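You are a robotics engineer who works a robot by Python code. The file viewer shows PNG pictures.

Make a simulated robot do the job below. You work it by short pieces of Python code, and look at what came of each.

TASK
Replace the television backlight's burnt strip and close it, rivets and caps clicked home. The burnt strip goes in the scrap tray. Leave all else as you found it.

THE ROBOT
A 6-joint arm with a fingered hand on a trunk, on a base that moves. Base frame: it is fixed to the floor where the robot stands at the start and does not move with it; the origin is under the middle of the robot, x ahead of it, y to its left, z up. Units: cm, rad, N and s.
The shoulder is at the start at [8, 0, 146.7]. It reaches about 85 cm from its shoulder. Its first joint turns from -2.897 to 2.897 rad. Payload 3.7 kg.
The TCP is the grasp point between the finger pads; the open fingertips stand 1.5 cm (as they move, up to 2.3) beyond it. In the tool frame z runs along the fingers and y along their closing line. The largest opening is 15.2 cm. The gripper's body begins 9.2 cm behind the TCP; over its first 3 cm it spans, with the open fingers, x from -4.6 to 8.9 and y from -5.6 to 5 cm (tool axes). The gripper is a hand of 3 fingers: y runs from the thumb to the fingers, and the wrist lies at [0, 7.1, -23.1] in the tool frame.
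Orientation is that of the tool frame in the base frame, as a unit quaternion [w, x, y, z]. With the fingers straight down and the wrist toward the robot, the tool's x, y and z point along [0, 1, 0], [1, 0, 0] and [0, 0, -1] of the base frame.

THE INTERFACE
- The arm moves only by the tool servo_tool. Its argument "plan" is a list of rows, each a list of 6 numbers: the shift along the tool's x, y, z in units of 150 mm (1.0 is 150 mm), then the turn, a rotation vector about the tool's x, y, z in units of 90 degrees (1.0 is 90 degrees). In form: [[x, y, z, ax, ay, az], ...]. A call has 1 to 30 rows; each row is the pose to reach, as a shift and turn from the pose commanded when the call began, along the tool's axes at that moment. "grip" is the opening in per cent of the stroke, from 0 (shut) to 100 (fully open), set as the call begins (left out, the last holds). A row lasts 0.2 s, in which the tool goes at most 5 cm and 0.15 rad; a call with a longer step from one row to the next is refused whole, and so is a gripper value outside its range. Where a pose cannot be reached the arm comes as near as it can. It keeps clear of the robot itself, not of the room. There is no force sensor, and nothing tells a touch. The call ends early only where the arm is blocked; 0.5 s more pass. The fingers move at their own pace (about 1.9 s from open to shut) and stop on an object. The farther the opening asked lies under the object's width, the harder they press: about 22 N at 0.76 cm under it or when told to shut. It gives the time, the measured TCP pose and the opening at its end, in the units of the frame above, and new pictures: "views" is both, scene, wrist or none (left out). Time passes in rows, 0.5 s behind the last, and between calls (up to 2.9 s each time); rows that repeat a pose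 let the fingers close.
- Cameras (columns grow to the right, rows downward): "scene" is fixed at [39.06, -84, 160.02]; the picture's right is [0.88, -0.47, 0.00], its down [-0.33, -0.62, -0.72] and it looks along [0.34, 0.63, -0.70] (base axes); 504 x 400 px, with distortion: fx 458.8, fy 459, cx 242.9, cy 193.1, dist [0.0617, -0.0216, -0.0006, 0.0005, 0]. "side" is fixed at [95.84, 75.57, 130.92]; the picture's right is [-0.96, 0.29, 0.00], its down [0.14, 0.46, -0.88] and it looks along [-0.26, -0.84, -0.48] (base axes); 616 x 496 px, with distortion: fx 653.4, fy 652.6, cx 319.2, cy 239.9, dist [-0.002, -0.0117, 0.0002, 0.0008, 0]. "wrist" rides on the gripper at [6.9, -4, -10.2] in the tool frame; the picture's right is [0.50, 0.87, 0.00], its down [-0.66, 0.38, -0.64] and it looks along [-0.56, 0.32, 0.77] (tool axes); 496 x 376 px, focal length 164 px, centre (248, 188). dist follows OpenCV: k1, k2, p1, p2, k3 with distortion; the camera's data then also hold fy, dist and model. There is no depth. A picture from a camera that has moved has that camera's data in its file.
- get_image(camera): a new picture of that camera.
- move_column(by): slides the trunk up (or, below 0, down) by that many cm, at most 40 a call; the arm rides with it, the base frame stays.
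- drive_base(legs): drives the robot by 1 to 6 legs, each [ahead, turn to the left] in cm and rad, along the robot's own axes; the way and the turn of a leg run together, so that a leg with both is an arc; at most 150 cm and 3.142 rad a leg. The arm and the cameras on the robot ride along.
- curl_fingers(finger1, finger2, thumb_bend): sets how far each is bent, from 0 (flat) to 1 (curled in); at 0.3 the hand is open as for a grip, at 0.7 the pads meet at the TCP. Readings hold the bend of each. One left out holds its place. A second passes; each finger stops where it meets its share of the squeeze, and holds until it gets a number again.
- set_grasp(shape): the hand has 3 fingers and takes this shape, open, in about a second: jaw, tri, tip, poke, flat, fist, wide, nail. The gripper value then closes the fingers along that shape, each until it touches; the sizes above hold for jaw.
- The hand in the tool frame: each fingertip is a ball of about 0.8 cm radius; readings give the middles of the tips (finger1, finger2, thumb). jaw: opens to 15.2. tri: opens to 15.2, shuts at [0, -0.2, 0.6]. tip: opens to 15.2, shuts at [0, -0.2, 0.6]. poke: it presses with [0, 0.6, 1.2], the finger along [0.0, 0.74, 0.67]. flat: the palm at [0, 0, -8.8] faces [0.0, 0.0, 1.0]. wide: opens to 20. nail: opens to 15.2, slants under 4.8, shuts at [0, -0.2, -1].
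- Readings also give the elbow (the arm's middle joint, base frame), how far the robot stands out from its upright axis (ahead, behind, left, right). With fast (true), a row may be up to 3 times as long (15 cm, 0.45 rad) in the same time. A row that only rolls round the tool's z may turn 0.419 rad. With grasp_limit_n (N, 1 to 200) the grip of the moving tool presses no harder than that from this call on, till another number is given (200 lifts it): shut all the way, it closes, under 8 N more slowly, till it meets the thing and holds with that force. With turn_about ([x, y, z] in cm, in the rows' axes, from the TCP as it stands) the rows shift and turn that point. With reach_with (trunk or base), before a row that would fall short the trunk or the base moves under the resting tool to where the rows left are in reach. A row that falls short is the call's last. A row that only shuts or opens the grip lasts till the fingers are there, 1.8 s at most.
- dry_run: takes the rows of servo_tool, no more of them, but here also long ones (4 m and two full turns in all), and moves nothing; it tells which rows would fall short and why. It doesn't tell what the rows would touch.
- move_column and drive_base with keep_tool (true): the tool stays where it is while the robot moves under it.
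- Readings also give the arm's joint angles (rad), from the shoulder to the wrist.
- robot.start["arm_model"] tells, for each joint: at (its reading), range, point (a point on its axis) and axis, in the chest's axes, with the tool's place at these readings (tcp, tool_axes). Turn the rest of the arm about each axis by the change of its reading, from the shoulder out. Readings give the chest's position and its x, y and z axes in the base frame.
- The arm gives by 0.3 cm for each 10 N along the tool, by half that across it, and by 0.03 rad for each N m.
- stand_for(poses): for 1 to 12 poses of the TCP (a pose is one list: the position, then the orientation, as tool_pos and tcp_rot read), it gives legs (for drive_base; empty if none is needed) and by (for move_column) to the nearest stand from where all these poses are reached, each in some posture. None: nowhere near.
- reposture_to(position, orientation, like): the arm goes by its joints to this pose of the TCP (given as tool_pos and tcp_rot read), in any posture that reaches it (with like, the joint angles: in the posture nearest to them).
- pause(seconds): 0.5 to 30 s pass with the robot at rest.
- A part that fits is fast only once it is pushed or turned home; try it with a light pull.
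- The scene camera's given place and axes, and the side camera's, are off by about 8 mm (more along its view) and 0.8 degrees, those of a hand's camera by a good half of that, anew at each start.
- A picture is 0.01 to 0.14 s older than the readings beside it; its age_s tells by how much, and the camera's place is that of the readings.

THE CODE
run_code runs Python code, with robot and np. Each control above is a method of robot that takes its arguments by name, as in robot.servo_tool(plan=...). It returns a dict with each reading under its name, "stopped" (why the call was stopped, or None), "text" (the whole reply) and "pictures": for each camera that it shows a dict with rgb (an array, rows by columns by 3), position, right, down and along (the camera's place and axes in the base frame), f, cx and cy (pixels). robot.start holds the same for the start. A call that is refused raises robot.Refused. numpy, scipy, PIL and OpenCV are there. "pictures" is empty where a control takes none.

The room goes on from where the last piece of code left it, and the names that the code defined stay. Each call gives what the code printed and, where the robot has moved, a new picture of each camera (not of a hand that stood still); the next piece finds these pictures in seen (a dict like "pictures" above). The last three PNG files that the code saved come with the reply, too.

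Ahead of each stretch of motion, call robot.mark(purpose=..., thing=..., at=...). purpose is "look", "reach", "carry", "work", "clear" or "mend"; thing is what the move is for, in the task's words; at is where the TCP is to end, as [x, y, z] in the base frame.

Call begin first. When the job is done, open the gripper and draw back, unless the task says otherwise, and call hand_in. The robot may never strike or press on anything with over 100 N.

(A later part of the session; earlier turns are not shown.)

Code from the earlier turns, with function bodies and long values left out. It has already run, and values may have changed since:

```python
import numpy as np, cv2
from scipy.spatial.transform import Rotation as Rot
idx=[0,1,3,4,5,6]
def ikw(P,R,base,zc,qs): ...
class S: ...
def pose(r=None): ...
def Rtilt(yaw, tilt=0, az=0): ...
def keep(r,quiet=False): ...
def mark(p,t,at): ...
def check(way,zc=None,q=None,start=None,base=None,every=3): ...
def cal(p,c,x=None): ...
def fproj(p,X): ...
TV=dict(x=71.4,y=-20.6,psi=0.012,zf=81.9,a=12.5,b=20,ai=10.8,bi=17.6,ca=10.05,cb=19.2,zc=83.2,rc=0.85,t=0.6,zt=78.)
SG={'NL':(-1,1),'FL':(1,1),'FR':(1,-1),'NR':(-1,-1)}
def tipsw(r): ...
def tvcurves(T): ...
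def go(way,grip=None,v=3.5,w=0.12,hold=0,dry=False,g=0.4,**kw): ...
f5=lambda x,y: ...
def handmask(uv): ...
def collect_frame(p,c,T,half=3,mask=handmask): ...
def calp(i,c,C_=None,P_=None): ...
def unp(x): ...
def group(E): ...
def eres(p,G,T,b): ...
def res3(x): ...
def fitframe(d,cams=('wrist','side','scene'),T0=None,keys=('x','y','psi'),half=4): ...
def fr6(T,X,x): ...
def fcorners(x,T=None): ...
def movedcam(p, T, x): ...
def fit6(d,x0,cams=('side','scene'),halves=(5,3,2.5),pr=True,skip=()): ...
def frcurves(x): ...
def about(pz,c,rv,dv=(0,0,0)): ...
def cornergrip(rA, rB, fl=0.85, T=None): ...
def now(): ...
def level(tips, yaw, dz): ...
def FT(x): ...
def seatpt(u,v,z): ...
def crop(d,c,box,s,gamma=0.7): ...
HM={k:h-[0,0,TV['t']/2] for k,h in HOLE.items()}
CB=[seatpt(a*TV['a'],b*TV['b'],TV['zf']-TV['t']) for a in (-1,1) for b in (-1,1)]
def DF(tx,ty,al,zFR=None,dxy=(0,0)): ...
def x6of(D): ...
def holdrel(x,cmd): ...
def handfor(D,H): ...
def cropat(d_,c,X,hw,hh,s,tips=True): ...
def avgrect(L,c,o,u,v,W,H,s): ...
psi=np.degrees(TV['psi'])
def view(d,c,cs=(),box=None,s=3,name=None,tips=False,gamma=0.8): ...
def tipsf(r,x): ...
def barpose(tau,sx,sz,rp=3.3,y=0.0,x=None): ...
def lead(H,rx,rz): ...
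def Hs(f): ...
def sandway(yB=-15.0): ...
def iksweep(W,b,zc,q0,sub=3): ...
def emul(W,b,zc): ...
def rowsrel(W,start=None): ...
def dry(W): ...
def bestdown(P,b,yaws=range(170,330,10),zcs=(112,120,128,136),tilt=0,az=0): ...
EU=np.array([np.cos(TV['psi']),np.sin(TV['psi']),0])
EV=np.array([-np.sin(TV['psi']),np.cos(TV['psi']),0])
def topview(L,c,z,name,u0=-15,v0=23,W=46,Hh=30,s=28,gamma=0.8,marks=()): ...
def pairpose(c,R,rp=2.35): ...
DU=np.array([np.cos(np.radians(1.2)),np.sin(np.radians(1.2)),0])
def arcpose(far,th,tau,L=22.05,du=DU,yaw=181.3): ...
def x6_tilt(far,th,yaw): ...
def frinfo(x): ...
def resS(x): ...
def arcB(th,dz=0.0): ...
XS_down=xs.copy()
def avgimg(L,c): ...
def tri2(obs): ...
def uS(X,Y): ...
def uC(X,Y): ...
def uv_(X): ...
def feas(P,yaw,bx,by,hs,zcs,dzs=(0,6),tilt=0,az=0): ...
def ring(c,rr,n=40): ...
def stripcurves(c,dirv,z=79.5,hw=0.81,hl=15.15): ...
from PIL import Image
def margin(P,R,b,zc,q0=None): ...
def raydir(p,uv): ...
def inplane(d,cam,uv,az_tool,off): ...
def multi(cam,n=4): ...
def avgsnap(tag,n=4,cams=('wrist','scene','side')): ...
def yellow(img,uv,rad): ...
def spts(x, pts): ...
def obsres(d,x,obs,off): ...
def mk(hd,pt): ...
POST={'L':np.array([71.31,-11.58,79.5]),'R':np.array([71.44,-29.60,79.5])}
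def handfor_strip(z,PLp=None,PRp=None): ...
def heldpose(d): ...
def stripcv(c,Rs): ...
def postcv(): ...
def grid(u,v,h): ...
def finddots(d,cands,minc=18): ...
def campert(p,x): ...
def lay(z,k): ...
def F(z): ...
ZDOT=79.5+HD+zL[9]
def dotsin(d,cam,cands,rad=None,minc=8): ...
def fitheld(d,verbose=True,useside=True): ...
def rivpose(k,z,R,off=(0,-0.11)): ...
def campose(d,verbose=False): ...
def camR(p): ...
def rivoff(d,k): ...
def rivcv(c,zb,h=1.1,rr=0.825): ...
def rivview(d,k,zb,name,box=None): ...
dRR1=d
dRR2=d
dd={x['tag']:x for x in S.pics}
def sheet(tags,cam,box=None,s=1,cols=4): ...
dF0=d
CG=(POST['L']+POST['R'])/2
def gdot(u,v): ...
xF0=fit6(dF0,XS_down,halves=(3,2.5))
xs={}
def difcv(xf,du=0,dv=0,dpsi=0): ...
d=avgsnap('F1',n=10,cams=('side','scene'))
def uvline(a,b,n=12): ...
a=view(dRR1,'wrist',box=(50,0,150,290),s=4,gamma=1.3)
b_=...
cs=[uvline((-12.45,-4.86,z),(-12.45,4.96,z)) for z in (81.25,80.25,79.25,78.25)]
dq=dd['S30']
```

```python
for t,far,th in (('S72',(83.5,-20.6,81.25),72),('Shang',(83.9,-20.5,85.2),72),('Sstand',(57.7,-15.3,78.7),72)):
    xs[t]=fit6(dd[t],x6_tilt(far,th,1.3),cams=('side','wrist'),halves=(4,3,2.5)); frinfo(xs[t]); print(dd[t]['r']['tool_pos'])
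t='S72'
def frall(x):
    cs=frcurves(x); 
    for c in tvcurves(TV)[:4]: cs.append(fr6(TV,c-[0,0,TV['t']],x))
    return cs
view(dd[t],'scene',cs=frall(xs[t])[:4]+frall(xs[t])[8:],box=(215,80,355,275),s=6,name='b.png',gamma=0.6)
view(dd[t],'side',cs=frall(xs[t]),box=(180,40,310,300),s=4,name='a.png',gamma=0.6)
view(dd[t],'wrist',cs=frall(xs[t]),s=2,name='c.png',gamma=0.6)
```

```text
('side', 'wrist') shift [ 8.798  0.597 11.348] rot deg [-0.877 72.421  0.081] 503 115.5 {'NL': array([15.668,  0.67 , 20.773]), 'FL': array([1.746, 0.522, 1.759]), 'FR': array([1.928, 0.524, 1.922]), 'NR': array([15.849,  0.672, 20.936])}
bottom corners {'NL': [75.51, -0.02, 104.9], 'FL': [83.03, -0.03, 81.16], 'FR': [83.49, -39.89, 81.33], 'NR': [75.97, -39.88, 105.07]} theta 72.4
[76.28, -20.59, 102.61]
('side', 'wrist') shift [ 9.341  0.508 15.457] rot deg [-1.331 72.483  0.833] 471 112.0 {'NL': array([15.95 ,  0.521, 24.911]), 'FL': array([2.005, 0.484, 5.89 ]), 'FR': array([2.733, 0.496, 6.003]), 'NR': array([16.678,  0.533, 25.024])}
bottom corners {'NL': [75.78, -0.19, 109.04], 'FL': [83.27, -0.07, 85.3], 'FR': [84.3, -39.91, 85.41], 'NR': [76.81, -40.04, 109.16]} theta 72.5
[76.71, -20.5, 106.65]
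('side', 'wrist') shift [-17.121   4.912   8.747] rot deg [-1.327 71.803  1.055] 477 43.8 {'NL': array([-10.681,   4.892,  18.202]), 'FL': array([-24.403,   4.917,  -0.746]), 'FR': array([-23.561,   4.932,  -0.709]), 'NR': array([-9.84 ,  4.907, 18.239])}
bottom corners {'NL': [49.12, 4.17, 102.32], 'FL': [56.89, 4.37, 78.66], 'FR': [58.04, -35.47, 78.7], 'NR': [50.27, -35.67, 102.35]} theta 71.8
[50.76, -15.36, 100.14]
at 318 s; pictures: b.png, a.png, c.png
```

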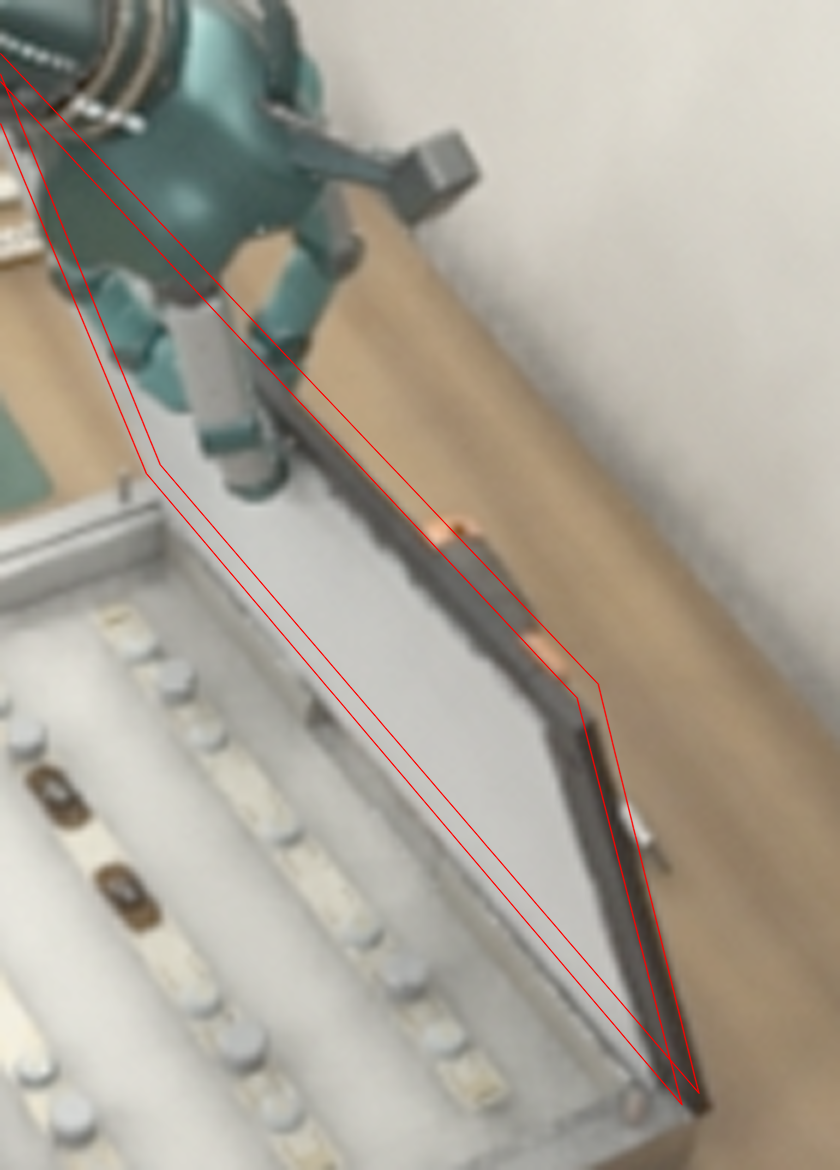

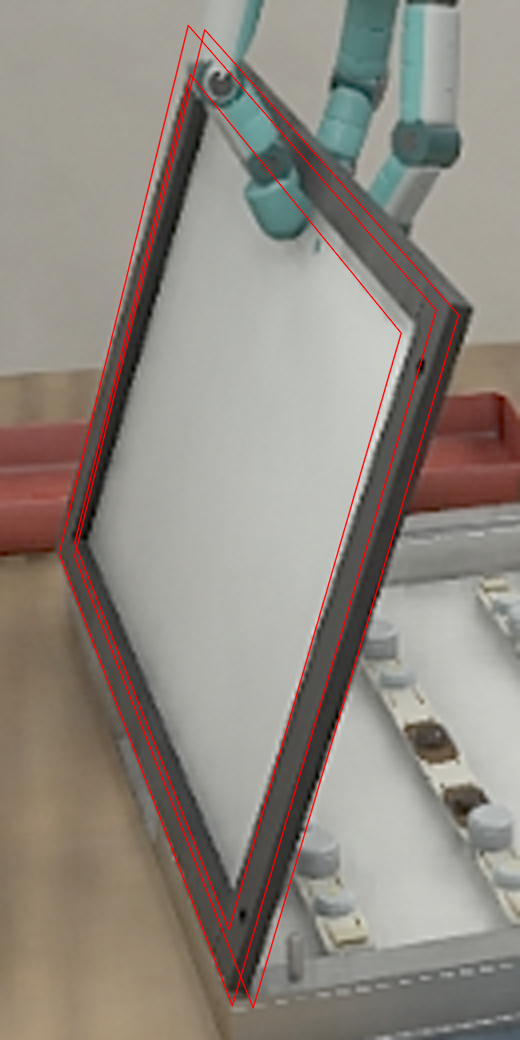

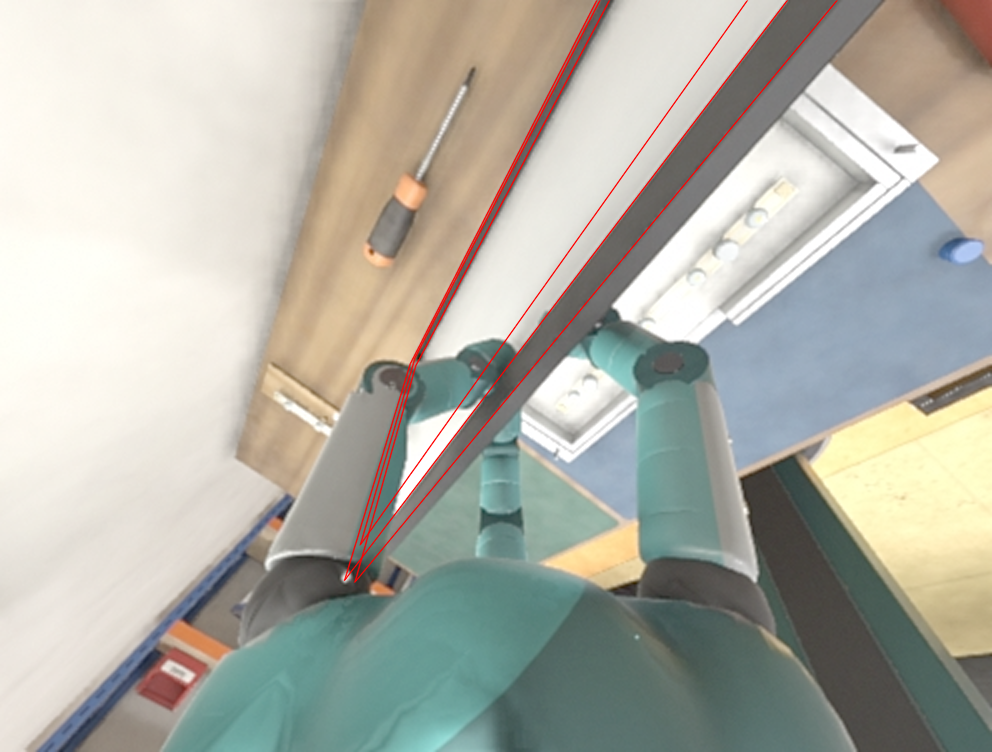

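```python
from scipy import ndimage
A_,B_,AI_,BI_,TH_=TV['a'],TV['b'],TV['ai'],TV['bi'],TV['t']
DA,DB,DT=11.68,18.25,0.25
def stackR(y): return Rot.from_euler('ZYX',y[3:6],degrees=True).as_matrix()
# y: centre of the frame's underside (3), yaw, theta, roll (deg), diffuser du,dv,dpsi
def spt(y,P): return np.array(y[:3])+np.array(P,float)@stackR(y).T
def dloc(y,P):
    P=np.array(P,float); c,s=np.cos(np.radians(y[8])),np.sin(np.radians(y[8]))
    return np.c_[c*P[:,0]-s*P[:,1]+y[6],s*P[:,0]+c*P[:,1]+y[7],P[:,2]]
def rect(a,b,z): return [(a,b,z),(-a,b,z),(-a,-b,z),(a,-b,z)]
NRM=[(0,1,0),(-1,0,0),(0,-1,0),(1,0,0)]
def faces(y,campos,dif=True):
    R=stackR(y); cl=R.T@(np.array(campos)-y[:3]); top=cl[2]>0
    fr=[]; 
    oi=[rect(AI_,BI_,0),rect(AI_,BI_,TH_)]; oo=[rect(A_,B_,0),rect(A_,B_,TH_)]
    for i in range(4):
        j=(i+1)%4; n=np.array(NRM[i])
        if (cl-oi[0][i])@(-n)>0: fr.append((1+i,[oi[0][i],oi[0][j],oi[1][j],oi[1][i]]))
    for i in range(4):
        j=(i+1)%4; n=np.array(NRM[i])
        if (cl-oo[0][i])@n>0: fr.append((5+i,[oo[0][i],oo[0][j],oo[1][j],oo[1][i]]))
    if cl[2]>TH_ or cl[2]<0:
        k=1 if top else 0
        for i in range(4): j=(i+1)%4; fr.append((9,[oo[k][i],oo[k][j],oi[k][j],oi[k][i]]))
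        th=np.linspace(0,2*np.pi,13)[:-1]
        for a in(-1,1):
            for b in(-1,1): fr.append((10,np.c_[a*TV['ca']+0.36*np.cos(th),b*TV['cb']+0.36*np.sin(th),0*th+TH_*k]))
    df=[]
    if dif:
        dr=[dloc(y,rect(DA,DB,-DT)),dloc(y,rect(DA,DB,0))]
        for i in range(4):
            j=(i+1)%4
            if (cl-dr[0][i])@np.array(NRM[i])>0: df.append((11,[dr[0][i],dr[0][j],dr[1][j],dr[1][i]]))
        df.append((12,dr[1] if top else dr[0]))
    return (df+fr) if top else (fr+df)
def clipnear(X,p,zn=1.5):
    dz=(X-p['position'])@np.array(p['along'])-zn; out=[]
    for i in range(len(X)):
        j=(i+1)%len(X)
        if dz[i]>0: out.append(X[i])
        if (dz[i]>0)!=(dz[j]>0): out.append(X[i]+(X[j]-X[i])*dz[i]/(dz[i]-dz[j]))
    return np.array(out)
SS=5
def labels(y,p,box,dif=True):
    W,H=box[2]-box[0],box[3]-box[1]; L=np.zeros((H*SS,W*SS),np.uint8)
    for lab,P in faces(y,p['position'],dif):
        X=spt(y,P)
        if len(X)==4: X=np.concatenate([np.linspace(X[i],X[(i+1)%4],5)[:-1] for i in range(4)])
        X=clipnear(X,p)
        if len(X)<3: continue
        uv=np.clip((fproj(p,X)-box[:2]+0.5)*SS-0.5,-2e4,2e4)
        cv2.fillPoly(L,[np.round(uv*16).astype(np.int32)],int(lab),cv2.LINE_8,4)
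    return L
BLUR={'side':0.6,'scene':0.9,'wrist':0.6}
def cover(L,labs,cam):
    H,W=L.shape[0]//SS,L.shape[1]//SS
    return np.stack([cv2.GaussianBlur(cv2.resize((L==k).astype(np.float32),(W,H),interpolation=cv2.INTER_AREA),(0,0),BLUR[cam]) for k in labs],-1)
def robotmask(d,cam,box):
    p=cal(d[cam],cam); a=d[cam]['rgb'][box[1]:box[3],box[0]:box[2]].astype(int)
    m=((a[...,1]-a[...,0])>14)&((a[...,2]-a[...,0])>9)&(np.abs(a[...,1]-a[...,2])<22)&(a[...,1]>a[...,2]-4)
    m=ndimage.binary_opening(m); m=ndimage.binary_dilation(m,iterations=2).astype(np.uint8)
    P,R=pose(d['r']); t=np.array(d['r']['fingertips']); segs=[]
    for i,az in enumerate((30,150,270)):
        e=np.array([np.cos(np.radians(az)),np.sin(np.radians(az)),0]); r0=t[i]@e
        pts=[t[i],e*(r0+2)+[0,0,-1.3],e*(r0+3.4)+[0,0,-4.4],e*3.8+[0,0,-9.5]]
        segs+=[(P+R@pts[k],P+R@pts[k+1],1.35) for k in range(3)]
    if cam!='wrist':
        wr=P+R@[0,7.1,-23.1]; segs+=[(P+R@[0,0,-12],P+R@[0,0,-18],5.6),(P+R@[0,0,-18],wr,5.5),(P+R@[3,-2,-14],P+R@[7.5,-4.3,-11.5],2.6),(wr,np.array(d['r']['elbow']),6.5),(np.array(d['r']['elbow']),np.array(d['r']['chest position']),8)]
    for a_,b_,rr in segs:
        for X in np.linspace(a_,b_,12):
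            z=(X-p['position'])@np.array(p['along'])
            if z<2: continue
            uv=fproj(p,X[None])[0]-box[:2]
            if np.abs(uv).max()<3000: cv2.circle(m,(int(uv[0]),int(uv[1])),int(rr*p['f']/z+1),1,-1)
    if cam=='wrist':
        yy,xx=np.mgrid[box[1]:box[3],box[0]:box[2]]; m[(yy>275)&(xx>70)&(xx<430)]=1
    return m>0
def rfit(d,y0,free,cams=('side','scene'),dif=True,iters=((4,2.2),(2.5,1.0),(2.0,1.0)),prior=None,verbose=True):
    y=np.array(y0,float); free=list(free); step=np.array([.06,.06,.06,.15,.2,.15,.1,.1,.3])
    for band,bl in iters:
        D=[]
        for cam in cams:
            p=cal(d[cam],cam); img=d[cam]['rgb']; Hh,Ww=img.shape[:2]
            X=clipnear(spt(y,rect(A_+1,B_+1,0)),p); uv=fproj(p,X)
            box=(int(max(0,uv[:,0].min()-8)),int(max(0,uv[:,1].min()-8)),int(min(Ww,uv[:,0].max()+8)),int(min(Hh,uv[:,1].max()+8)))
            L=labels(y,p,box,dif); labs=[k for k in np.unique(L) if k>0]
            Ls=L[SS//2::SS,SS//2::SS]; edge=ndimage.maximum_filter(Ls,2)!=ndimage.minimum_filter(Ls,2)
            rm=robotmask(d,cam,box); sel=(ndimage.distance_transform_edt(~edge)<=band)&~rm
            I=img[box[1]:box[3],box[0]:box[2]].astype(np.float32)
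            if bl>1: I=cv2.GaussianBlur(I,(0,0),BLUR[cam]*np.sqrt(bl*bl-1))
            # local colours of the background and of the diffuser, from pixels well inside each
            def localcol(m):
                m=(ndimage.distance_transform_edt(m)>band+0.3*bl)&~rm
                if m.sum()<5: return np.zeros_like(I)+I.mean((0,1))
                ii=ndimage.distance_transform_edt(~m,return_distances=False,return_indices=True); return cv2.GaussianBlur(I[ii[0],ii[1]],(0,0),1.0)
            D.append((cam,p,box,labs,sel,I[sel],localcol(Ls==0)[sel],localcol(Ls==12)[sel] if 12 in labs else None))
        def res(yy):
            out=[]
            for cam,p,box,labs,sel,I,bg,dc in D:
                C=cover(labels(yy,p,box,dif),labs,cam)
                if bl>1: C=cv2.GaussianBlur(C,(0,0),BLUR[cam]*np.sqrt(bl*bl-1)).reshape(C.shape)
                C=C[sel]; T=I-(1-C.sum(1))[:,None]*bg; ks=[i for i,k in enumerate(labs) if k!=12]
                if dc is not None: T=T-C[:,labs.index(12),None]*dc
                Cf=C[:,ks]; pc=np.array([[190.]*3 if labs[i]==11 else [55.]*3 for i in ks]); lam=np.array([30. if labs[i]==11 else 3. for i in ks])
                col=np.linalg.solve(Cf.T@Cf+np.diag(lam),Cf.T@T+lam[:,None]*pc); out.append((T-Cf@col).mean(1)/8)
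            if prior is not None: out.append(np.array([(yy[k]-m)/s for k,(m,s) in prior.items()])*3)
            return np.concatenate(out)
        for it in range(7):
            r0=res(y); J=[]
            for k in free:
                e=np.zeros(9); e[k]=step[k]*bl; J.append((res(y+e)-res(y-e))/(2*e[k]))
            J=np.array(J).T; w=1/(1+(r0/2.5)**2)
            if prior is not None: w[-len(prior):]=1
            Hs=J.T@(w[:,None]*J)+np.diag(0.5/(10*step[free])**2); dl=-np.linalg.solve(Hs,J.T@(w*r0)); y[free]+=dl
            if np.abs(dl/step[free]).max()<0.1: break
    if verbose:
        print('y',np.round(y,2),'rms %.1f'%(8*np.sqrt(np.mean(r0**2))),'sd',np.round(3*np.sqrt(np.diag(np.linalg.inv(Hs))),2))
        print(' frame corners (u,v,z)',{k:np.round(uv_(X),2).tolist() for k,X in zip(('FL','NL','NR','FR'),spt(y,rect(A_,B_,0)))})
        if dif: print(' diffuser bottom corners',{k:np.round(uv_(X),2).tolist() for k,X in zip(('FL','NL','NR','FR'),spt(y,dloc(y,rect(DA,DB,-DT))))})
    return y
def ycurves(y,dif=True,under=False):
    cs=[]
    Ps=[rect(A_,B_,0),rect(A_,B_,TH_)]+([] if under else [rect(AI_,BI_,TH_)])+([dloc(y,rect(DA,DB,-DT))] if dif and under else [])
    for P in Ps:
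        X=spt(y,P); cs+=[np.linspace(X[i],X[(i+1)%4],20) for i in range(4)]
    return cs
def ypose(far,th,yaw,du=0,dv=0):
    y=np.r_[0,0,0,yaw,th,0,du,dv,0.0]; y[:3]=np.array(far)-stackR(y)@[A_,0,0]; return y
import time; t0=time.time()
yS=rfit(dd['S72'],ypose((83.6,-20.5,81.25),70,0.8,0.6),range(8)); print(time.time()-t0)
view(dd['S72'],'scene',cs=ycurves(yS,under=True),box=(215,80,355,275),s=6,name='b.png',gamma=0.6)
view(dd['S72'],'side',cs=ycurves(yS),box=(180,40,310,300),s=4,name='a.png',gamma=0.6)
view(dd['S72'],'wrist',cs=ycurves(yS),s=2,name='c.png',gamma=0.6)
```

```text
y [ 79.14 -20.83  93.     0.89  70.66   0.17   1.19   1.06   0.  ] rms 9.8 sd [0.01 0.02 0.01 0.05 0.02 0.05 0.04 0.02]
 frame corners (u,v,z) {'FL': [11.74, 19.63, 81.27], 'NL': [3.49, 19.55, 104.77], 'NR': [3.73, -20.3, 104.73], 'FR': [11.97, -20.23, 81.24]}
 diffuser bottom corners {'FL': [11.64, 19.01, 80.8], 'NL': [3.91, 18.94, 102.84], 'NR': [4.12, -17.56, 102.8], 'FR': [11.86, -17.49, 80.76]}
9.27796483039856
at 318 s; pictures: b.png, a.png, c.png
```

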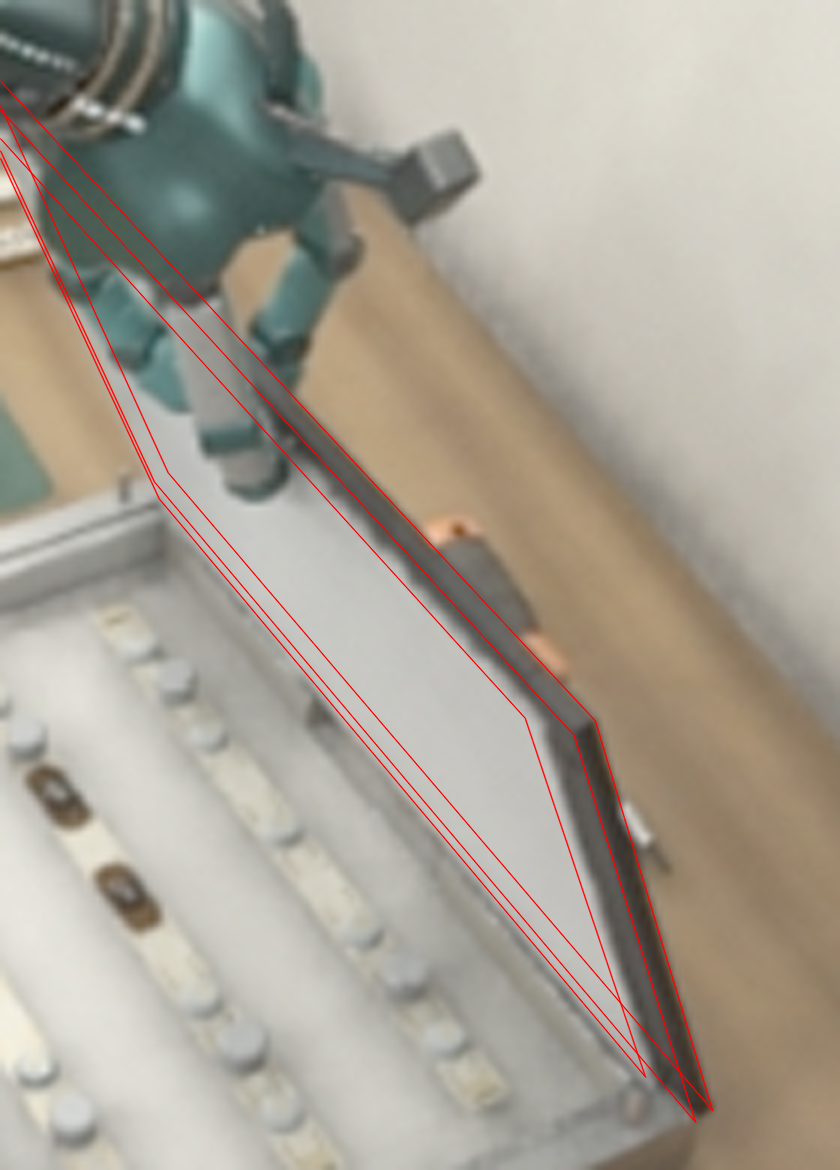

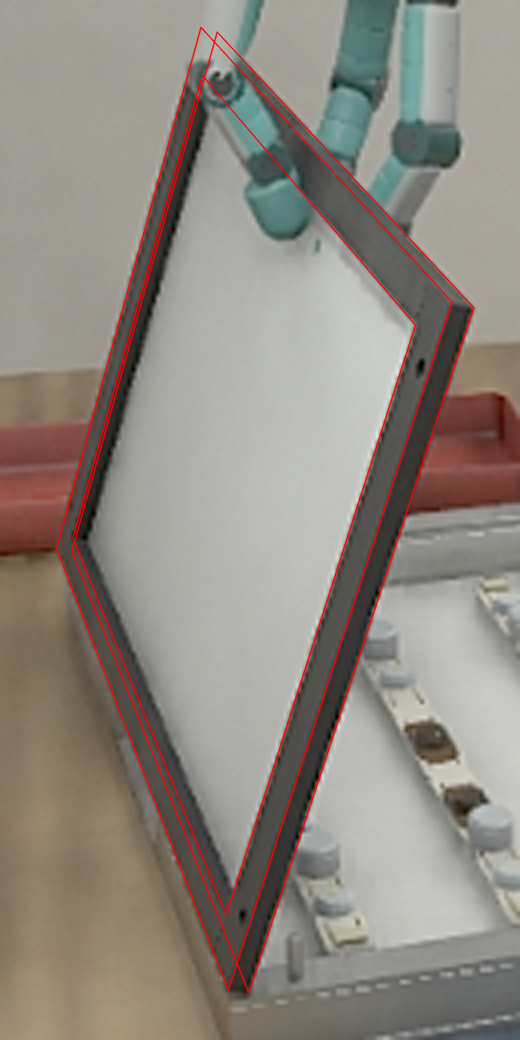

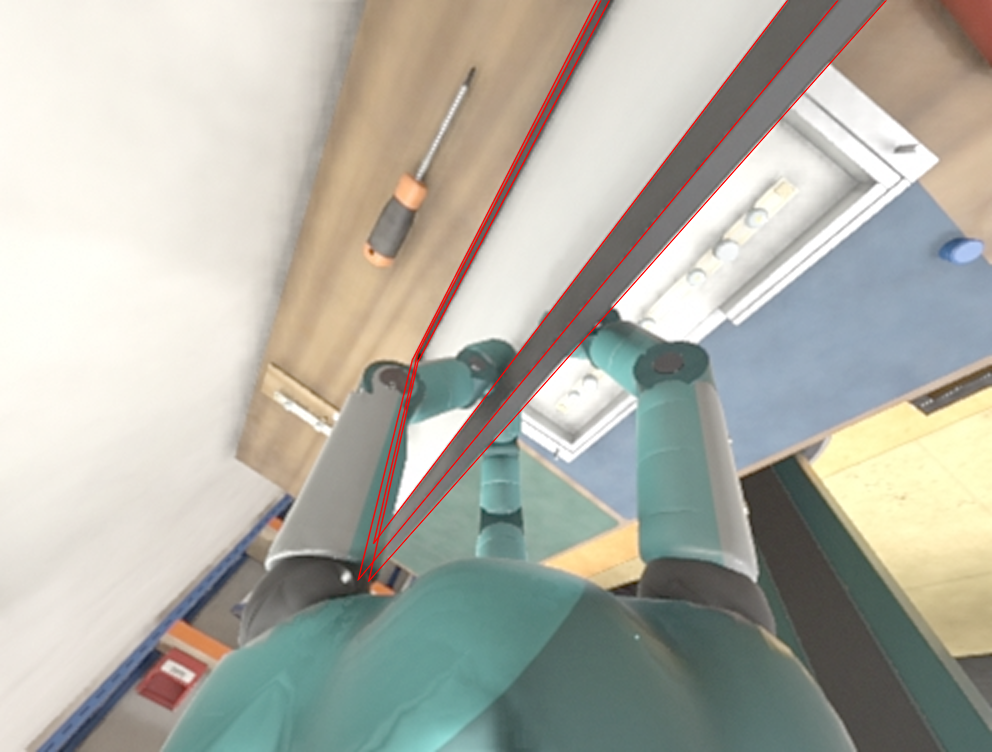

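```python
def difedges(d,y,cam='scene',name=None):
    # light-to-dark edges of the diffuser against the frame's underside: right (v-) and near (u-) side
    p=cal(d[cam],cam); g=d[cam]['rgb'].astype(float).mean(2); R=stackR(y); out={}
    box=(0,0,g.shape[1],g.shape[0]); rm=robotmask(d,cam,box)
    for nm,pts,dirv in (('right',[(a,-DB,0) for a in np.linspace(-9,9,19)],(0,-1,0)),('near',[(-DA,b,0) for b in np.linspace(-16,-7,10)],(-1,0,0))):
        res=[]
        for P in pts:
            ts=np.linspace(-3.0,1.7,95) if nm=='right' else np.linspace(-2.5,1.2,75)
            X=spt(y,np.array(P)+ts[:,None]*np.array(dirv)); uv=fproj(p,X)
            if rm[int(uv[len(uv)//2,1]),int(uv[len(uv)//2,0])]: continue
            v=ndimage.map_coordinates(g,[uv[:,1],uv[:,0]],order=3); hi=np.median(v[:8]); lo=v.min(); mid=(hi+lo)/2
            k=np.argmax(v<mid); res.append((P[0] if nm=='right' else P[1],ts[k-1]+(ts[k]-ts[k-1])*(v[k-1]-mid)/(v[k-1]-v[k]),hi,lo))
        out[nm]=np.array(res)
        if len(res): print(nm,'offset outward',np.round(out[nm][:,1],2),'hi/lo',np.round(out[nm][:,2:].mean(0)))
    return out
yH=rfit(dd['Shang'],ypose((83.7,-20.8,85.3),70.7,1.0,0.8,0.2),range(6),cams=('side','scene'))
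e1=difedges(dd['Shang'],yH); e2=difedges(dd['S72'],yS)
yy=yH.copy(); yy[6]=0.8; yy[7]=0.2
yH2=rfit(dd['Shang'],yy,[6,7,8],cams=('scene',),iters=((2.5,1.0),(2,1.0)))
view(dd['Shang'],'scene',cs=ycurves(yH2,under=True),box=(285,160,350,260),s=11,name='b.png',gamma=0.6)
```

```text
y [ 79.69 -20.81  97.16   0.98  70.67  -0.53   0.8    0.2    0.  ] rms 10.4 sd [0.01 0.02 0.01 0.05 0.02 0.05]
 frame corners (u,v,z) {'FL': [12.02, 19.65, 85.36], 'NL': [3.78, 19.56, 108.85], 'NR': [4.54, -20.29, 108.97], 'FR': [12.78, -20.2, 85.48]}
 diffuser bottom corners {'FL': [11.83, 18.16, 85.25], 'NL': [4.1, 18.08, 107.29], 'NR': [4.79, -18.41, 107.4], 'FR': [12.52, -18.33, 85.36]}
right offset outward [-0.55 -0.61 -0.57 -0.54 -0.66 -0.65 -0.6  -0.6  -0.64 -0.6  -0.6  -0.6  -0.59 -0.66 -0.55 -0.59 -0.59 -0.67 -0.67] hi/lo [154.  35.]
near offset outward [-1.12 -1.05 -1.15 -0.96 -1.02 -1.13 -1.38 -1.41 -1.48 -1.43] hi/lo [155.  39.]
right offset outward [-0.7  -0.67 -0.7  -0.75 -0.79 -0.81 -0.84 -0.81 -0.63 -0.72 -0.85 -0.9  -0.93 -0.92 -0.9  -0.89 -0.85 -0.96 -0.99] hi/lo [158.  34.]
near offset outward [-0.66 -0.74 -1.34 -1.13 -1.05 -1.1  -0.65 -1.14 -0.86 -1.07] hi/lo [153.  40.]
y [ 79.69 -20.81  97.16   0.98  70.67  -0.53   1.37   0.7    0.28] rms 8.4 sd [0.07 0.03 0.21]
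 frame corners (u,v,z) {'FL': [12.02, 19.65, 85.36], 'NL': [3.78, 19.56, 108.85], 'NR': [4.54, -20.29, 108.97], 'FR': [12.78, -20.2, 85.48]}
 diffuser bottom corners {'FL': [11.97, 18.72, 84.8], 'NL': [4.25, 18.52, 106.84], 'NR': [5.0, -17.97, 106.78], 'FR': [12.73, -17.78, 84.74]}
at 318 s; pictures: b.png
```

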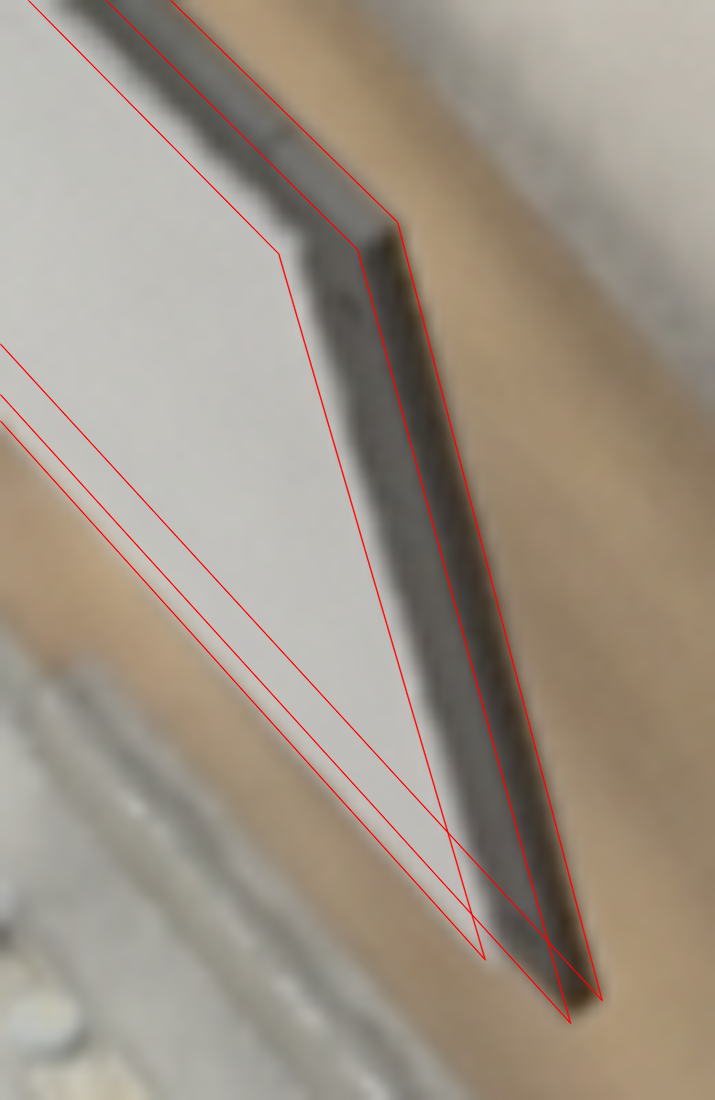

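```python
yF=np.r_[45.2,-16.755,78.42,3.31,0,0,0.75,0.35,0]
yF=rfit(dF0,yF,range(6),iters=((2.5,1.0),(2,1.0)))
eu=stackR(yF)[:,0].copy(); eu[2]=0; eu/=np.linalg.norm(eu); ev=np.cross([0,0,1],eu); YAWB=yF[3]
offN=np.array([0,0.22,0.5]); LN=21.4
farB=yF[:3]+eu*(0.75+DA)+ev*0.2; farB[2]=78.3
def arc2(far,th,tau,yawp,L=None,off=None):
    L=LN if L is None else L; off=offN if off is None else off
    t=np.radians(th); du=np.array([np.cos(np.radians(yawp)),np.sin(np.radians(yawp)),0])
    p=np.array(far,float)-du*L*np.cos(t)+[0,0,L*np.sin(t)]; R=Rtilt(180+yawp,tau,yawp); return (p-R@off,R)
farT=seatpt(11.6,0,81.08)
g0=arc2(farB,0,65,YAWB)
W=[(g0[0]-eu*7+[0,0,9],g0[1]),(g0[0]-eu*6.5+[0,0,-0.6],g0[1]),g0]+[arc2(farB,th,65-48*th/72,YAWB) for th in (12,24,36,48,60,72)]
a=W[-1]; b_=arc2(farT,72,17,psi)
W+=[(np.r_[a[0][:2],106.5],a[1]),(np.r_[b_[0][:2],106.5],b_[1]),b_]+[arc2(farT,th,60-43*th/72,psi) for th in (60,48,36,24,12,0)]
W+=[(W[-1][0]-EU*6,W[-1][1])]
for w_ in W: print(np.round(w_[0],1),end=' ')
print()
q0=np.array([1.2,0.3,0,1.9,-1.0,-1.0,2.0])
qlog=[l['joint angles'] for l in S.log if abs(l.get('time_s',0)-199.7)<0.01][0]; print(qlog)
for bx,by in ((1.67,3.96),(1.7,1.0),(3.5,0),(5,-2),(5,2)):
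  for h in (-0.08,-0.35,-0.6):
    out=[]
    for z_ in (128,133,138):
        e,m,Q=iksweep(W,(bx,by,h),z_,np.array(qlog)); out.append('%d e%.2f m%.2f'%(z_,e,m))
    print((bx,by,h),' | '.join(out))
```

```text
y [ 45.2  -16.82  78.39   3.32   0.07  -0.05   0.75   0.35   0.  ] rms 15.8 sd [0.   0.01 0.   0.02 0.02 0.01]
 frame corners (u,v,z) {'FL': [-14.77, 24.45, 78.35], 'NL': [-39.63, 23.17, 78.39], 'NR': [-37.59, -16.63, 78.42], 'FR': [-12.73, -15.36, 78.39]}
 diffuser bottom corners {'FL': [-14.72, 23.12, 78.11], 'NL': [-38.05, 21.92, 78.13], 'NR': [-36.18, -14.53, 78.17], 'FR': [-12.85, -13.34, 78.14]}
[ 28.9 -17.6  87.7] [ 29.4 -17.5  78.1] [ 35.9 -17.2  78.7] [ 36.4 -17.1  83.2] [ 37.9 -17.   87.5] [ 40.2 -16.9  91.4] [ 43.2 -16.7  94.7] [ 46.9 -16.5  97.4] [ 51.1 -16.3  99.2] [ 51.1 -16.3 106.5] [ 76.5 -20.5 106.5] [ 76.5 -20.5 102. ] [ 72.3 -20.5 100.2] [ 68.6 -20.6  97.5] [ 65.6 -20.6  94.2] [ 63.3 -20.6  90.3] [ 61.8 -20.6  86. ] [ 61.3 -20.6  81.5] [ 55.3 -20.7  81.5] 
[1.648, -0.14, 0.0, 1.234, 1.642, -1.813, 1.114]
(1.67, 3.96, -0.08) 128 e24.46 m0.00 | 133 e21.74 m0.00 | 138 e25.55 m0.00
(1.67, 3.96, -0.35) 128 e25.20 m0.00 | 133 e22.45 m0.00 | 138 e25.11 m0.00
(1.67, 3.96, -0.6) 128 e24.76 m0.00 | 133 e22.61 m0.00 | 138 e19.68 m0.00
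(1.7, 1.0, -0.08) 128 e25.86 m0.00 | 133 e23.11 m0.00 | 138 e24.97 m0.00
(1.7, 1.0, -0.35) 128 e25.72 m0.00 | 133 e23.70 m0.00 | 138 e24.57 m0.00
(1.7, 1.0, -0.6) 128 e25.17 m0.00 | 133 e23.01 m0.00 | 138 e20.65 m0.00
(3.5, 0, -0.08) 128 e27.27 m0.00 | 133 e24.53 m0.00 | 138 e24.91 m0.00
(3.5, 0, -0.35) 128 e28.00 m0.00 | 133 e25.21 m0.00 | 138 e24.53 m0.00
(3.5, 0, -0.6) 128 e26.84 m0.00 | 133 e24.63 m0.00 | 138 e24.21 m0.00
(5, -2, -0.08) 128 e28.95 m0.00 | 133 e26.21 m0.00 | 138 e24.75 m0.00
(5, -2, -0.35) 128 e29.69 m0.00 | 133 e26.91 m0.00 | 138 e24.40 m0.00
(5, -2, -0.6) 128 e28.37 m0.00 | 133 e26.11 m0.00 | 138 e24.08 m0.00
(5, 2, -0.08) 128 e26.96 m0.00 | 133 e28.36 m0.00 | 138 e25.42 m0.00
(5, 2, -0.35) 128 e27.81 m0.00 | 133 e28.01 m0.00 | 138 e25.00 m0.00
(5, 2, -0.6) 128 e28.21 m0.00 | 133 e25.45 m0.00 | 138 e24.62 m0.00
at 318 s; pictures: none, as the robot has not moved
```

```python
for l in S.log:
    if 'time_s' in l and 176<l['time_s']<204:
        P,R=pose(l); c=l['chest position']; q,e=ikw(P,R,(c[0],c[1],l['robot x, y, heading'][2]),c[2],np.array(l['joint angles'])); print(l['time_s'],l['tool_pos'],l['joint angles'],np.round(q,2),round(e,2))
```

```text
177.7 [56.72, -21.25, 81.88] [0.749, 0.244, 0.0, 0.92, 2.087, -1.014, 0.948] [ 1.76  1.01  0.    0.28  1.44 -0.5   2.49] 0.0
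179.1 [60.53, -20.77, 81.81] [0.668, 0.358, 0.0, 0.747, 2.166, -0.988, 0.843] [ 1.68  0.98  0.    0.44  1.49 -0.38  2.56] 0.0
180.5 [60.56, -20.97, 82.03] [0.668, 0.36, 0.0, 0.744, 2.169, -0.991, 0.845] [ 1.68  0.98  0.    0.44  1.49 -0.38  2.56] 0.0
181.5 [60.48, -20.92, 82.08] [0.668, 0.361, 0.0, 0.73, 2.192, -1.007, 0.824] [ 1.68  0.96  0.    0.47  1.5  -0.39  2.57] 0.0
183.8 [63.76, -20.95, 92.67] [0.567, 0.36, 0.0, 1.452, 1.091, -0.77, 2.091] [ 1.61  1.45  0.    0.03  1.37 -0.06  2.68] 3.97
186.2 [76.28, -20.59, 102.61] [0.353, 1.114, 0.0, 0.649, 0.494, -0.89, 2.553] [1.33 1.8  0.   0.03 1.21 0.67 3.  ] 5.75
188.3 [76.71, -20.5, 106.65] [0.351, 1.161, 0.0, 0.703, 0.463, -0.977, 2.608] [1.31 1.85 0.   0.03 1.22 0.71 3.  ] 6.56
192.1 [50.76, -15.36, 100.14] [0.532, 0.333, 0.0, 2.131, 0.524, -1.581, 2.759] [ 1.57  0.65  0.    2.57 -0.28 -0.56 -1.39] 5.59
196.2 [35.33, -15.92, 80.13] [1.393, -0.195, 0.0, 1.41, 1.726, -1.552, 1.204] [ 2.38  0.11  0.    1.69  0.95 -0.66  3.  ] 5.85
197.1 [35.0, -15.84, 79.35] [1.405, -0.166, 0.0, 1.312, 1.749, -1.59, 1.138] [ 0.61 -0.5   0.    2.18  2.86 -0.14  1.71] 15.89
198.4 [35.01, -15.86, 79.32] [1.405, -0.164, 0.0, 1.311, 1.747, -1.59, 1.141] [ 0.62 -0.5   0.    2.19  2.86 -0.12  1.71] 15.95
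199.7 [30.2, -15.86, 78.16] [1.648, -0.14, 0.0, 1.234, 1.642, -1.813, 1.114] [ 0.64  0.35  0.    0.03  2.86 -1.28  2.39] 15.29
203.0 [56.95, 3.01, 96.9] [0.084, 0.524, 0.0, 1.752, 0.719, -1.864, 2.164] [ 1.1   0.7   0.    2.48 -0.15 -0.88 -1.92] 0.0
at 318 s; pictures: none, as the robot has not moved
```

```python
am=robot.start['arm_model']; print(type(am), am.keys() if hasattr(am,'keys') else am)
J_=am['joints'] if 'joints' in am else None
q0=np.array([j['at'] for j in J_]) if J_ else np.array(am['at']); print(q0)
l=[l for l in S.log if abs(l.get('time_s',0)-186.2)<0.01][0]; P,R=pose(l); c=l['chest position']; print(ikw(P,R,(c[0],c[1],l['robot x, y, heading'][2]),c[2],np.array(l['joint angles'])),l['joint angles'])
for bx,by in ((1.67,3.96),(1.7,1.0),(3.5,0),(5,-2),(5,2)):
  for h in (-0.08,-0.35,-0.6):
    out=[]
    for z_ in (128,133,138):
        e,m,Q=iksweep(W,(bx,by,h),z_,np.array(qlog),sub=2); out.append('%d e%.2f m%.2f'%(z_,e,m))
    print((bx,by,h),' | '.join(out))
```

```text
<class 'dict'> dict_keys(['at', 'range', 'point', 'axis', 'slides', 'tcp', 'tool_axes'])
[ 0.188  0.121  0.     1.179 -0.132 -1.986 -0.198]
(array([ 0.355,  1.114,  0.   ,  0.652,  0.495, -0.899,  2.554]), np.float64(6.452156219609039e-11)) [0.353, 1.114, 0.0, 0.649, 0.494, -0.89, 2.553]
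(1.67, 3.96, -0.08) 128 e0.00 m0.07 | 133 e0.00 m0.10 | 138 e2.03 m0.09
(1.67, 3.96, -0.35) 128 e0.00 m0.04 | 133 e0.00 m0.10 | 138 e1.55 m0.00
(1.67, 3.96, -0.6) 128 e0.00 m0.02 | 133 e0.00 m0.10 | 138 e1.41 m0.00
(1.7, 1.0, -0.08) 128 e0.00 m0.02 | 133 e0.00 m0.07 | 138 e1.11 m0.00
(1.7, 1.0, -0.35) 128 e0.01 m0.00 | 133 e0.00 m0.07 | 138 e1.16 m0.00
(1.7, 1.0, -0.6) 128 e0.41 m0.00 | 133 e0.00 m0.06 | 138 e1.33 m0.00
(3.5, 0, -0.08) 128 e0.18 m0.00 | 133 e0.27 m0.00 | 138 e1.53 m0.00
(3.5, 0, -0.35) 128 e0.79 m0.00 | 133 e0.44 m0.00 | 138 e0.64 m0.00
(3.5, 0, -0.6) 128 e1.14 m0.00 | 133 e0.14 m0.00 | 138 e0.36 m0.00
(5, -2, -0.08) 128 e1.79 m0.00 | 133 e2.02 m0.00 | 138 e2.23 m0.00
(5, -2, -0.35) 128 e2.06 m0.00 | 133 e2.28 m0.00 | 138 e2.50 m0.00
(5, -2, -0.6) 128 e2.05 m0.00 | 133 e2.06 m0.00 | 138 e2.28 m0.00
(5, 2, -0.08) 128 e0.60 m0.00 | 133 e0.94 m0.00 | 138 e1.34 m0.00
(5, 2, -0.35) 128 e0.83 m0.00 | 133 e1.13 m0.00 | 138 e1.32 m0.00
(5, 2, -0.6) 128 e0.86 m0.00 | 133 e0.86 m0.00 | 138 e1.06 m0.00
at 318 s; pictures: none, as the robot has not moved
```

```python
e,m,Q=iksweep(W,(1.9,4.5,-0.57),133,np.array(qlog),sub=2); print(e,m); print(np.round(Q[:,idx],2))
mark('reach','diffuser and frame',list(g0[0]))
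r=keep(robot.move_column(by=10.1)); S.cmd=pose()
hd=np.arctan2(r['chest axes'][0][1],r['chest axes'][0][0]); print('heading by chest',hd, r['chest axes'])
r=keep(robot.drive_base(legs=[[0,float(-0.57-hd)]],keep_tool=True)); S.cmd=pose()
print(r['chest axes'])
```

```text
2.867415939865415e-10 0.11313502680344589
[[ 1.19 -0.27  1.66  1.79 -1.85  1.46]
 [ 1.16 -0.12  1.11  1.68 -1.89  1.04]
 [ 0.82 -0.14  1.16  1.86 -1.61  1.01]
 [ 0.76 -0.26  1.61  1.73 -1.42  1.32]
 [ 0.63 -0.29  1.92  1.53 -1.26  1.64]
 [ 0.46 -0.23  2.13  1.24 -1.17  2.01]
 [ 0.27 -0.09  2.25  0.92 -1.23  2.38]
 [ 0.1   0.11  2.24  0.66 -1.38  2.64]
 [-0.03  0.32  2.11  0.49 -1.53  2.77]
 [-0.03  0.49  2.2   0.5  -1.76  2.89]
 [-0.2   1.12  0.78  0.38 -0.97  2.71]
 [-0.2   1.08  0.69  0.42 -0.85  2.65]
 [-0.16  0.79  1.18  0.47 -0.94  2.66]
 [-0.11  0.57  1.41  0.6  -0.87  2.57]
 [-0.06  0.4   1.49  0.82 -0.73  2.35]
 [-0.01  0.28  1.43  1.23 -0.61  1.93]
 [ 0.03  0.24  1.22  1.81 -0.63  1.31]
 [ 0.05  0.32  0.79  2.29 -0.88  0.75]
 [ 0.17  0.14  1.06  2.14 -0.91  0.92]]
t 319.8 pos [ 71.27 -29.44  94.38] yaw 181.9 z [-0.001, 0.001, -1.0] gap 0.0 stopped None
   q [1.087, 0.831, 0.0, 1.075, 0.41, -1.337, 2.519] tips [[0.81, 0.43, -0.76], [-0.88, 0.39, -0.77], [-0.11, -0.7, -0.86]] bend [0.74, 0.74, 0.87] base [13.1, -2.8, 0.47] chest [13.44, -2.65, 132.68] elbow [43.25, -14.88, 112.1]
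heading by chest 0.475097148914392 [[0.8892, 0.4574, -0.0001], [-0.4574, 0.8892, 0.0003], [0.0002, -0.0002, 1.0]]
t 328.8 pos [ 72.08 -28.01  94.62] yaw 183.2 z [0.004, -0.001, -1.0] gap 0.0 stopped None
   q [-0.096, 0.702, 0.0, 1.344, 0.319, -1.417, 2.691] tips [[0.81, 0.43, -0.76], [-0.88, 0.39, -0.77], [-0.11, -0.7, -0.86]] bend [0.74, 0.74, 0.87] base [13.63, -2.63, -0.544] chest [13.41, -2.63, 132.68] elbow [42.57, -17.66, 109.1]
[[0.8555, -0.5179, 0.0], [0.5179, 0.8555, 0.0], [0.0001, 0.0, 1.0]]
at 329 s; pictures: scene, wrist, side
```

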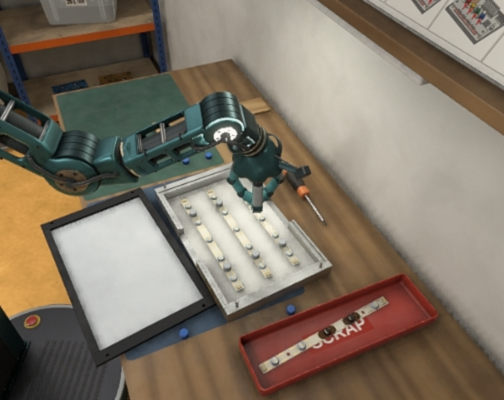

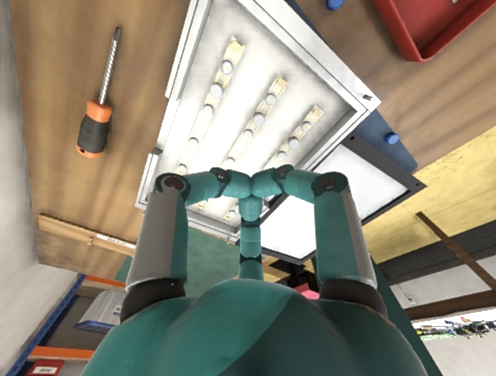

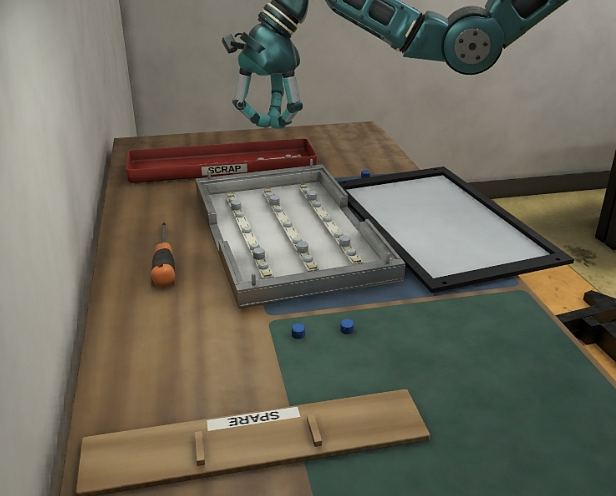

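```python
r=keep(robot.drive_base(legs=[[-13.5,0]])); S.cmd=pose()
r=keep(robot.curl_fingers(finger1=0.665,finger2=0.665,thumb_bend=0.46))
farB=yF[:3]+eu*(0.75+DA)+ev*0.2; farB[2]=78.3
g0=arc2(farB,0,65,YAWB); print(g0[0])
way=[(np.array([38,-18.5,92.0]),Rtilt(183.3,48,3.3)),(g0[0]-eu*6.3+[0,0,6.5],g0[1]),(g0[0]-eu*6.0+[0,0,-0.7],g0[1],2.5)]
q=check(way,every=2)
r=go(way,dry=True,w=0.13)
```

```text
t 330.5 pos [ 60.3  -20.76  94.83] yaw 183.2 z [0.004, -0.001, -1.0] gap 0.0 stopped None
   q [-0.096, 0.702, 0.0, 1.344, 0.319, -1.417, 2.691] tips [[0.81, 0.43, -0.76], [-0.88, 0.39, -0.77], [-0.11, -0.7, -0.86]] bend [0.74, 0.74, 0.87] base [1.56, 4.65, -0.543] chest [1.61, 4.43, 132.6] elbow [30.97, -10.09, 108.94]
t 331.8 pos [ 60.38 -20.89  94.62] yaw 183.2 z [0.006, -0.003, -1.0] gap 0.42 stopped None
   q [-0.096, 0.7, 0.0, 1.344, 0.319, -1.417, 2.691] tips [[0.72, 0.41, -0.8], [-0.6, 0.42, -0.71], [0.01, -1.36, -0.37]] bend [0.74, 0.74, 0.62] base [1.56, 4.65, -0.543] chest [1.6, 4.35, 132.6] elbow [30.97, -10.09, 108.94]
[ 35.877 -17.158  78.711]
0 [ 59.351 -20.78   94.499] 183 [-0.08   0.646  1.437  0.345 -1.419  2.686] err 0.00 elbow [ 29.328 -10.211 107.459]
2 [ 53.432 -20.148  93.807] 183 [ 0.037  0.354  1.839  0.52  -1.366  2.624] err 0.00 elbow [ 21.101  -8.065 101.811]
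4 [ 47.255 -19.488  93.084] 183 [ 0.219  0.074  2.067  0.803 -1.23   2.431] err 0.00 elbow [12.819 -3.943 98.834]
6 [ 41.079 -18.829  92.36 ] 183 [ 0.489 -0.161  2.117  1.231 -1.193  2.059] err 0.00 elbow [ 7.426  1.939 98.358]
8 [ 35.396 -18.198  89.899] 183 [ 0.815 -0.284  1.956  1.612 -1.41   1.664] err 0.00 elbow [ 7.142  6.285 98.866]
10 [ 30.205 -17.594  85.709] 183 [ 1.133 -0.262  1.611  1.774 -1.778  1.39 ] err 0.00 elbow [ 9.026  5.647 98.737]
12 [ 29.763 -17.513  80.999] 183 [ 1.16  -0.191  1.332  1.737 -1.848  1.189] err 0.00 elbow [ 8.855  3.229 98.434]
14 [ 29.887 -17.505  78.011] 183 [ 1.153 -0.131  1.137  1.701 -1.862  1.05 ] err 0.00 elbow [ 8.577  1.178 98.313]
14 every row is in reach
at 332 s; pictures: scene, wrist, side
```

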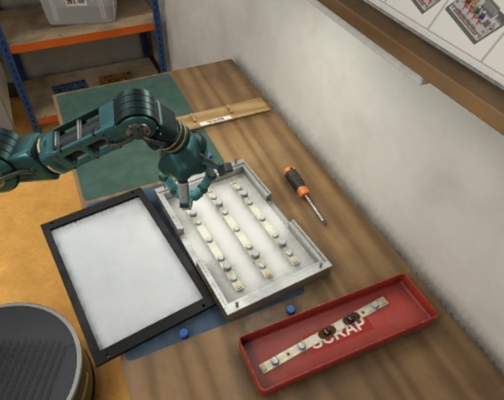

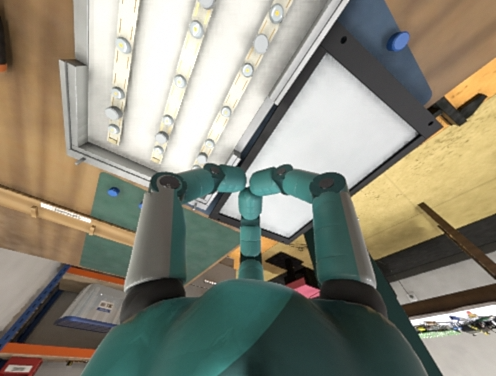

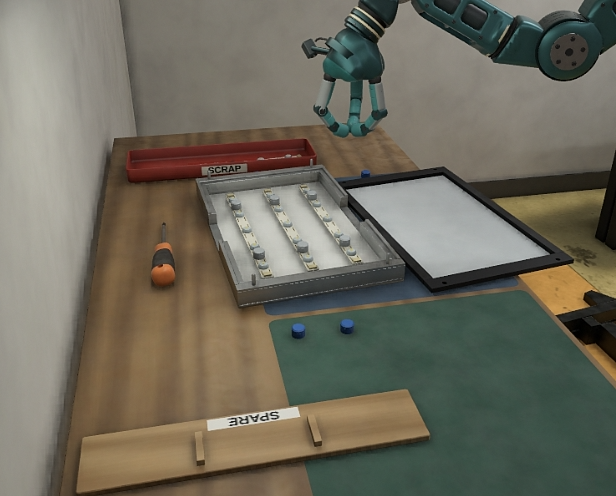

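```python
r=go(way,w=0.13,grasp_limit_n=200)
t=np.array(r['fingertips'])
if abs(t[2][1]+5.3)>0.4 or abs(t[0][2]-0.6)>0.25:
    r=keep(robot.curl_fingers(finger1=0.665,finger2=0.665,thumb_bend=0.46))
print(tipsw(S.r))
d=avgsnap('P0'); dP0=d
view(d,'wrist',cs=ycurves(yF),s=2,name='a.png',gamma=0.8,tips=True)
```

```text
t 334.9 pos [ 29.91 -17.69  78.01] yaw 183.7 z [0.906, 0.054, -0.419] gap 4.82 stopped None
   q [1.154, -0.122, 0.0, 1.122, 1.698, -1.868, 1.042] tips [[1.43, 0.82, 0.61], [-1.4, 0.85, 0.57], [0.05, -5.42, 0.55]] bend [0.66, 0.66, 0.46] base [1.56, 4.65, -0.543] chest [1.59, 4.31, 132.6] elbow [8.37, 0.62, 98.22]
[[ 30.207 -19.107  77.013]
 [ 29.986 -16.285  76.997]
 [ 32.679 -17.562  82.7  ]]
at 335 s; pictures: scene, wrist, side, a.png
```

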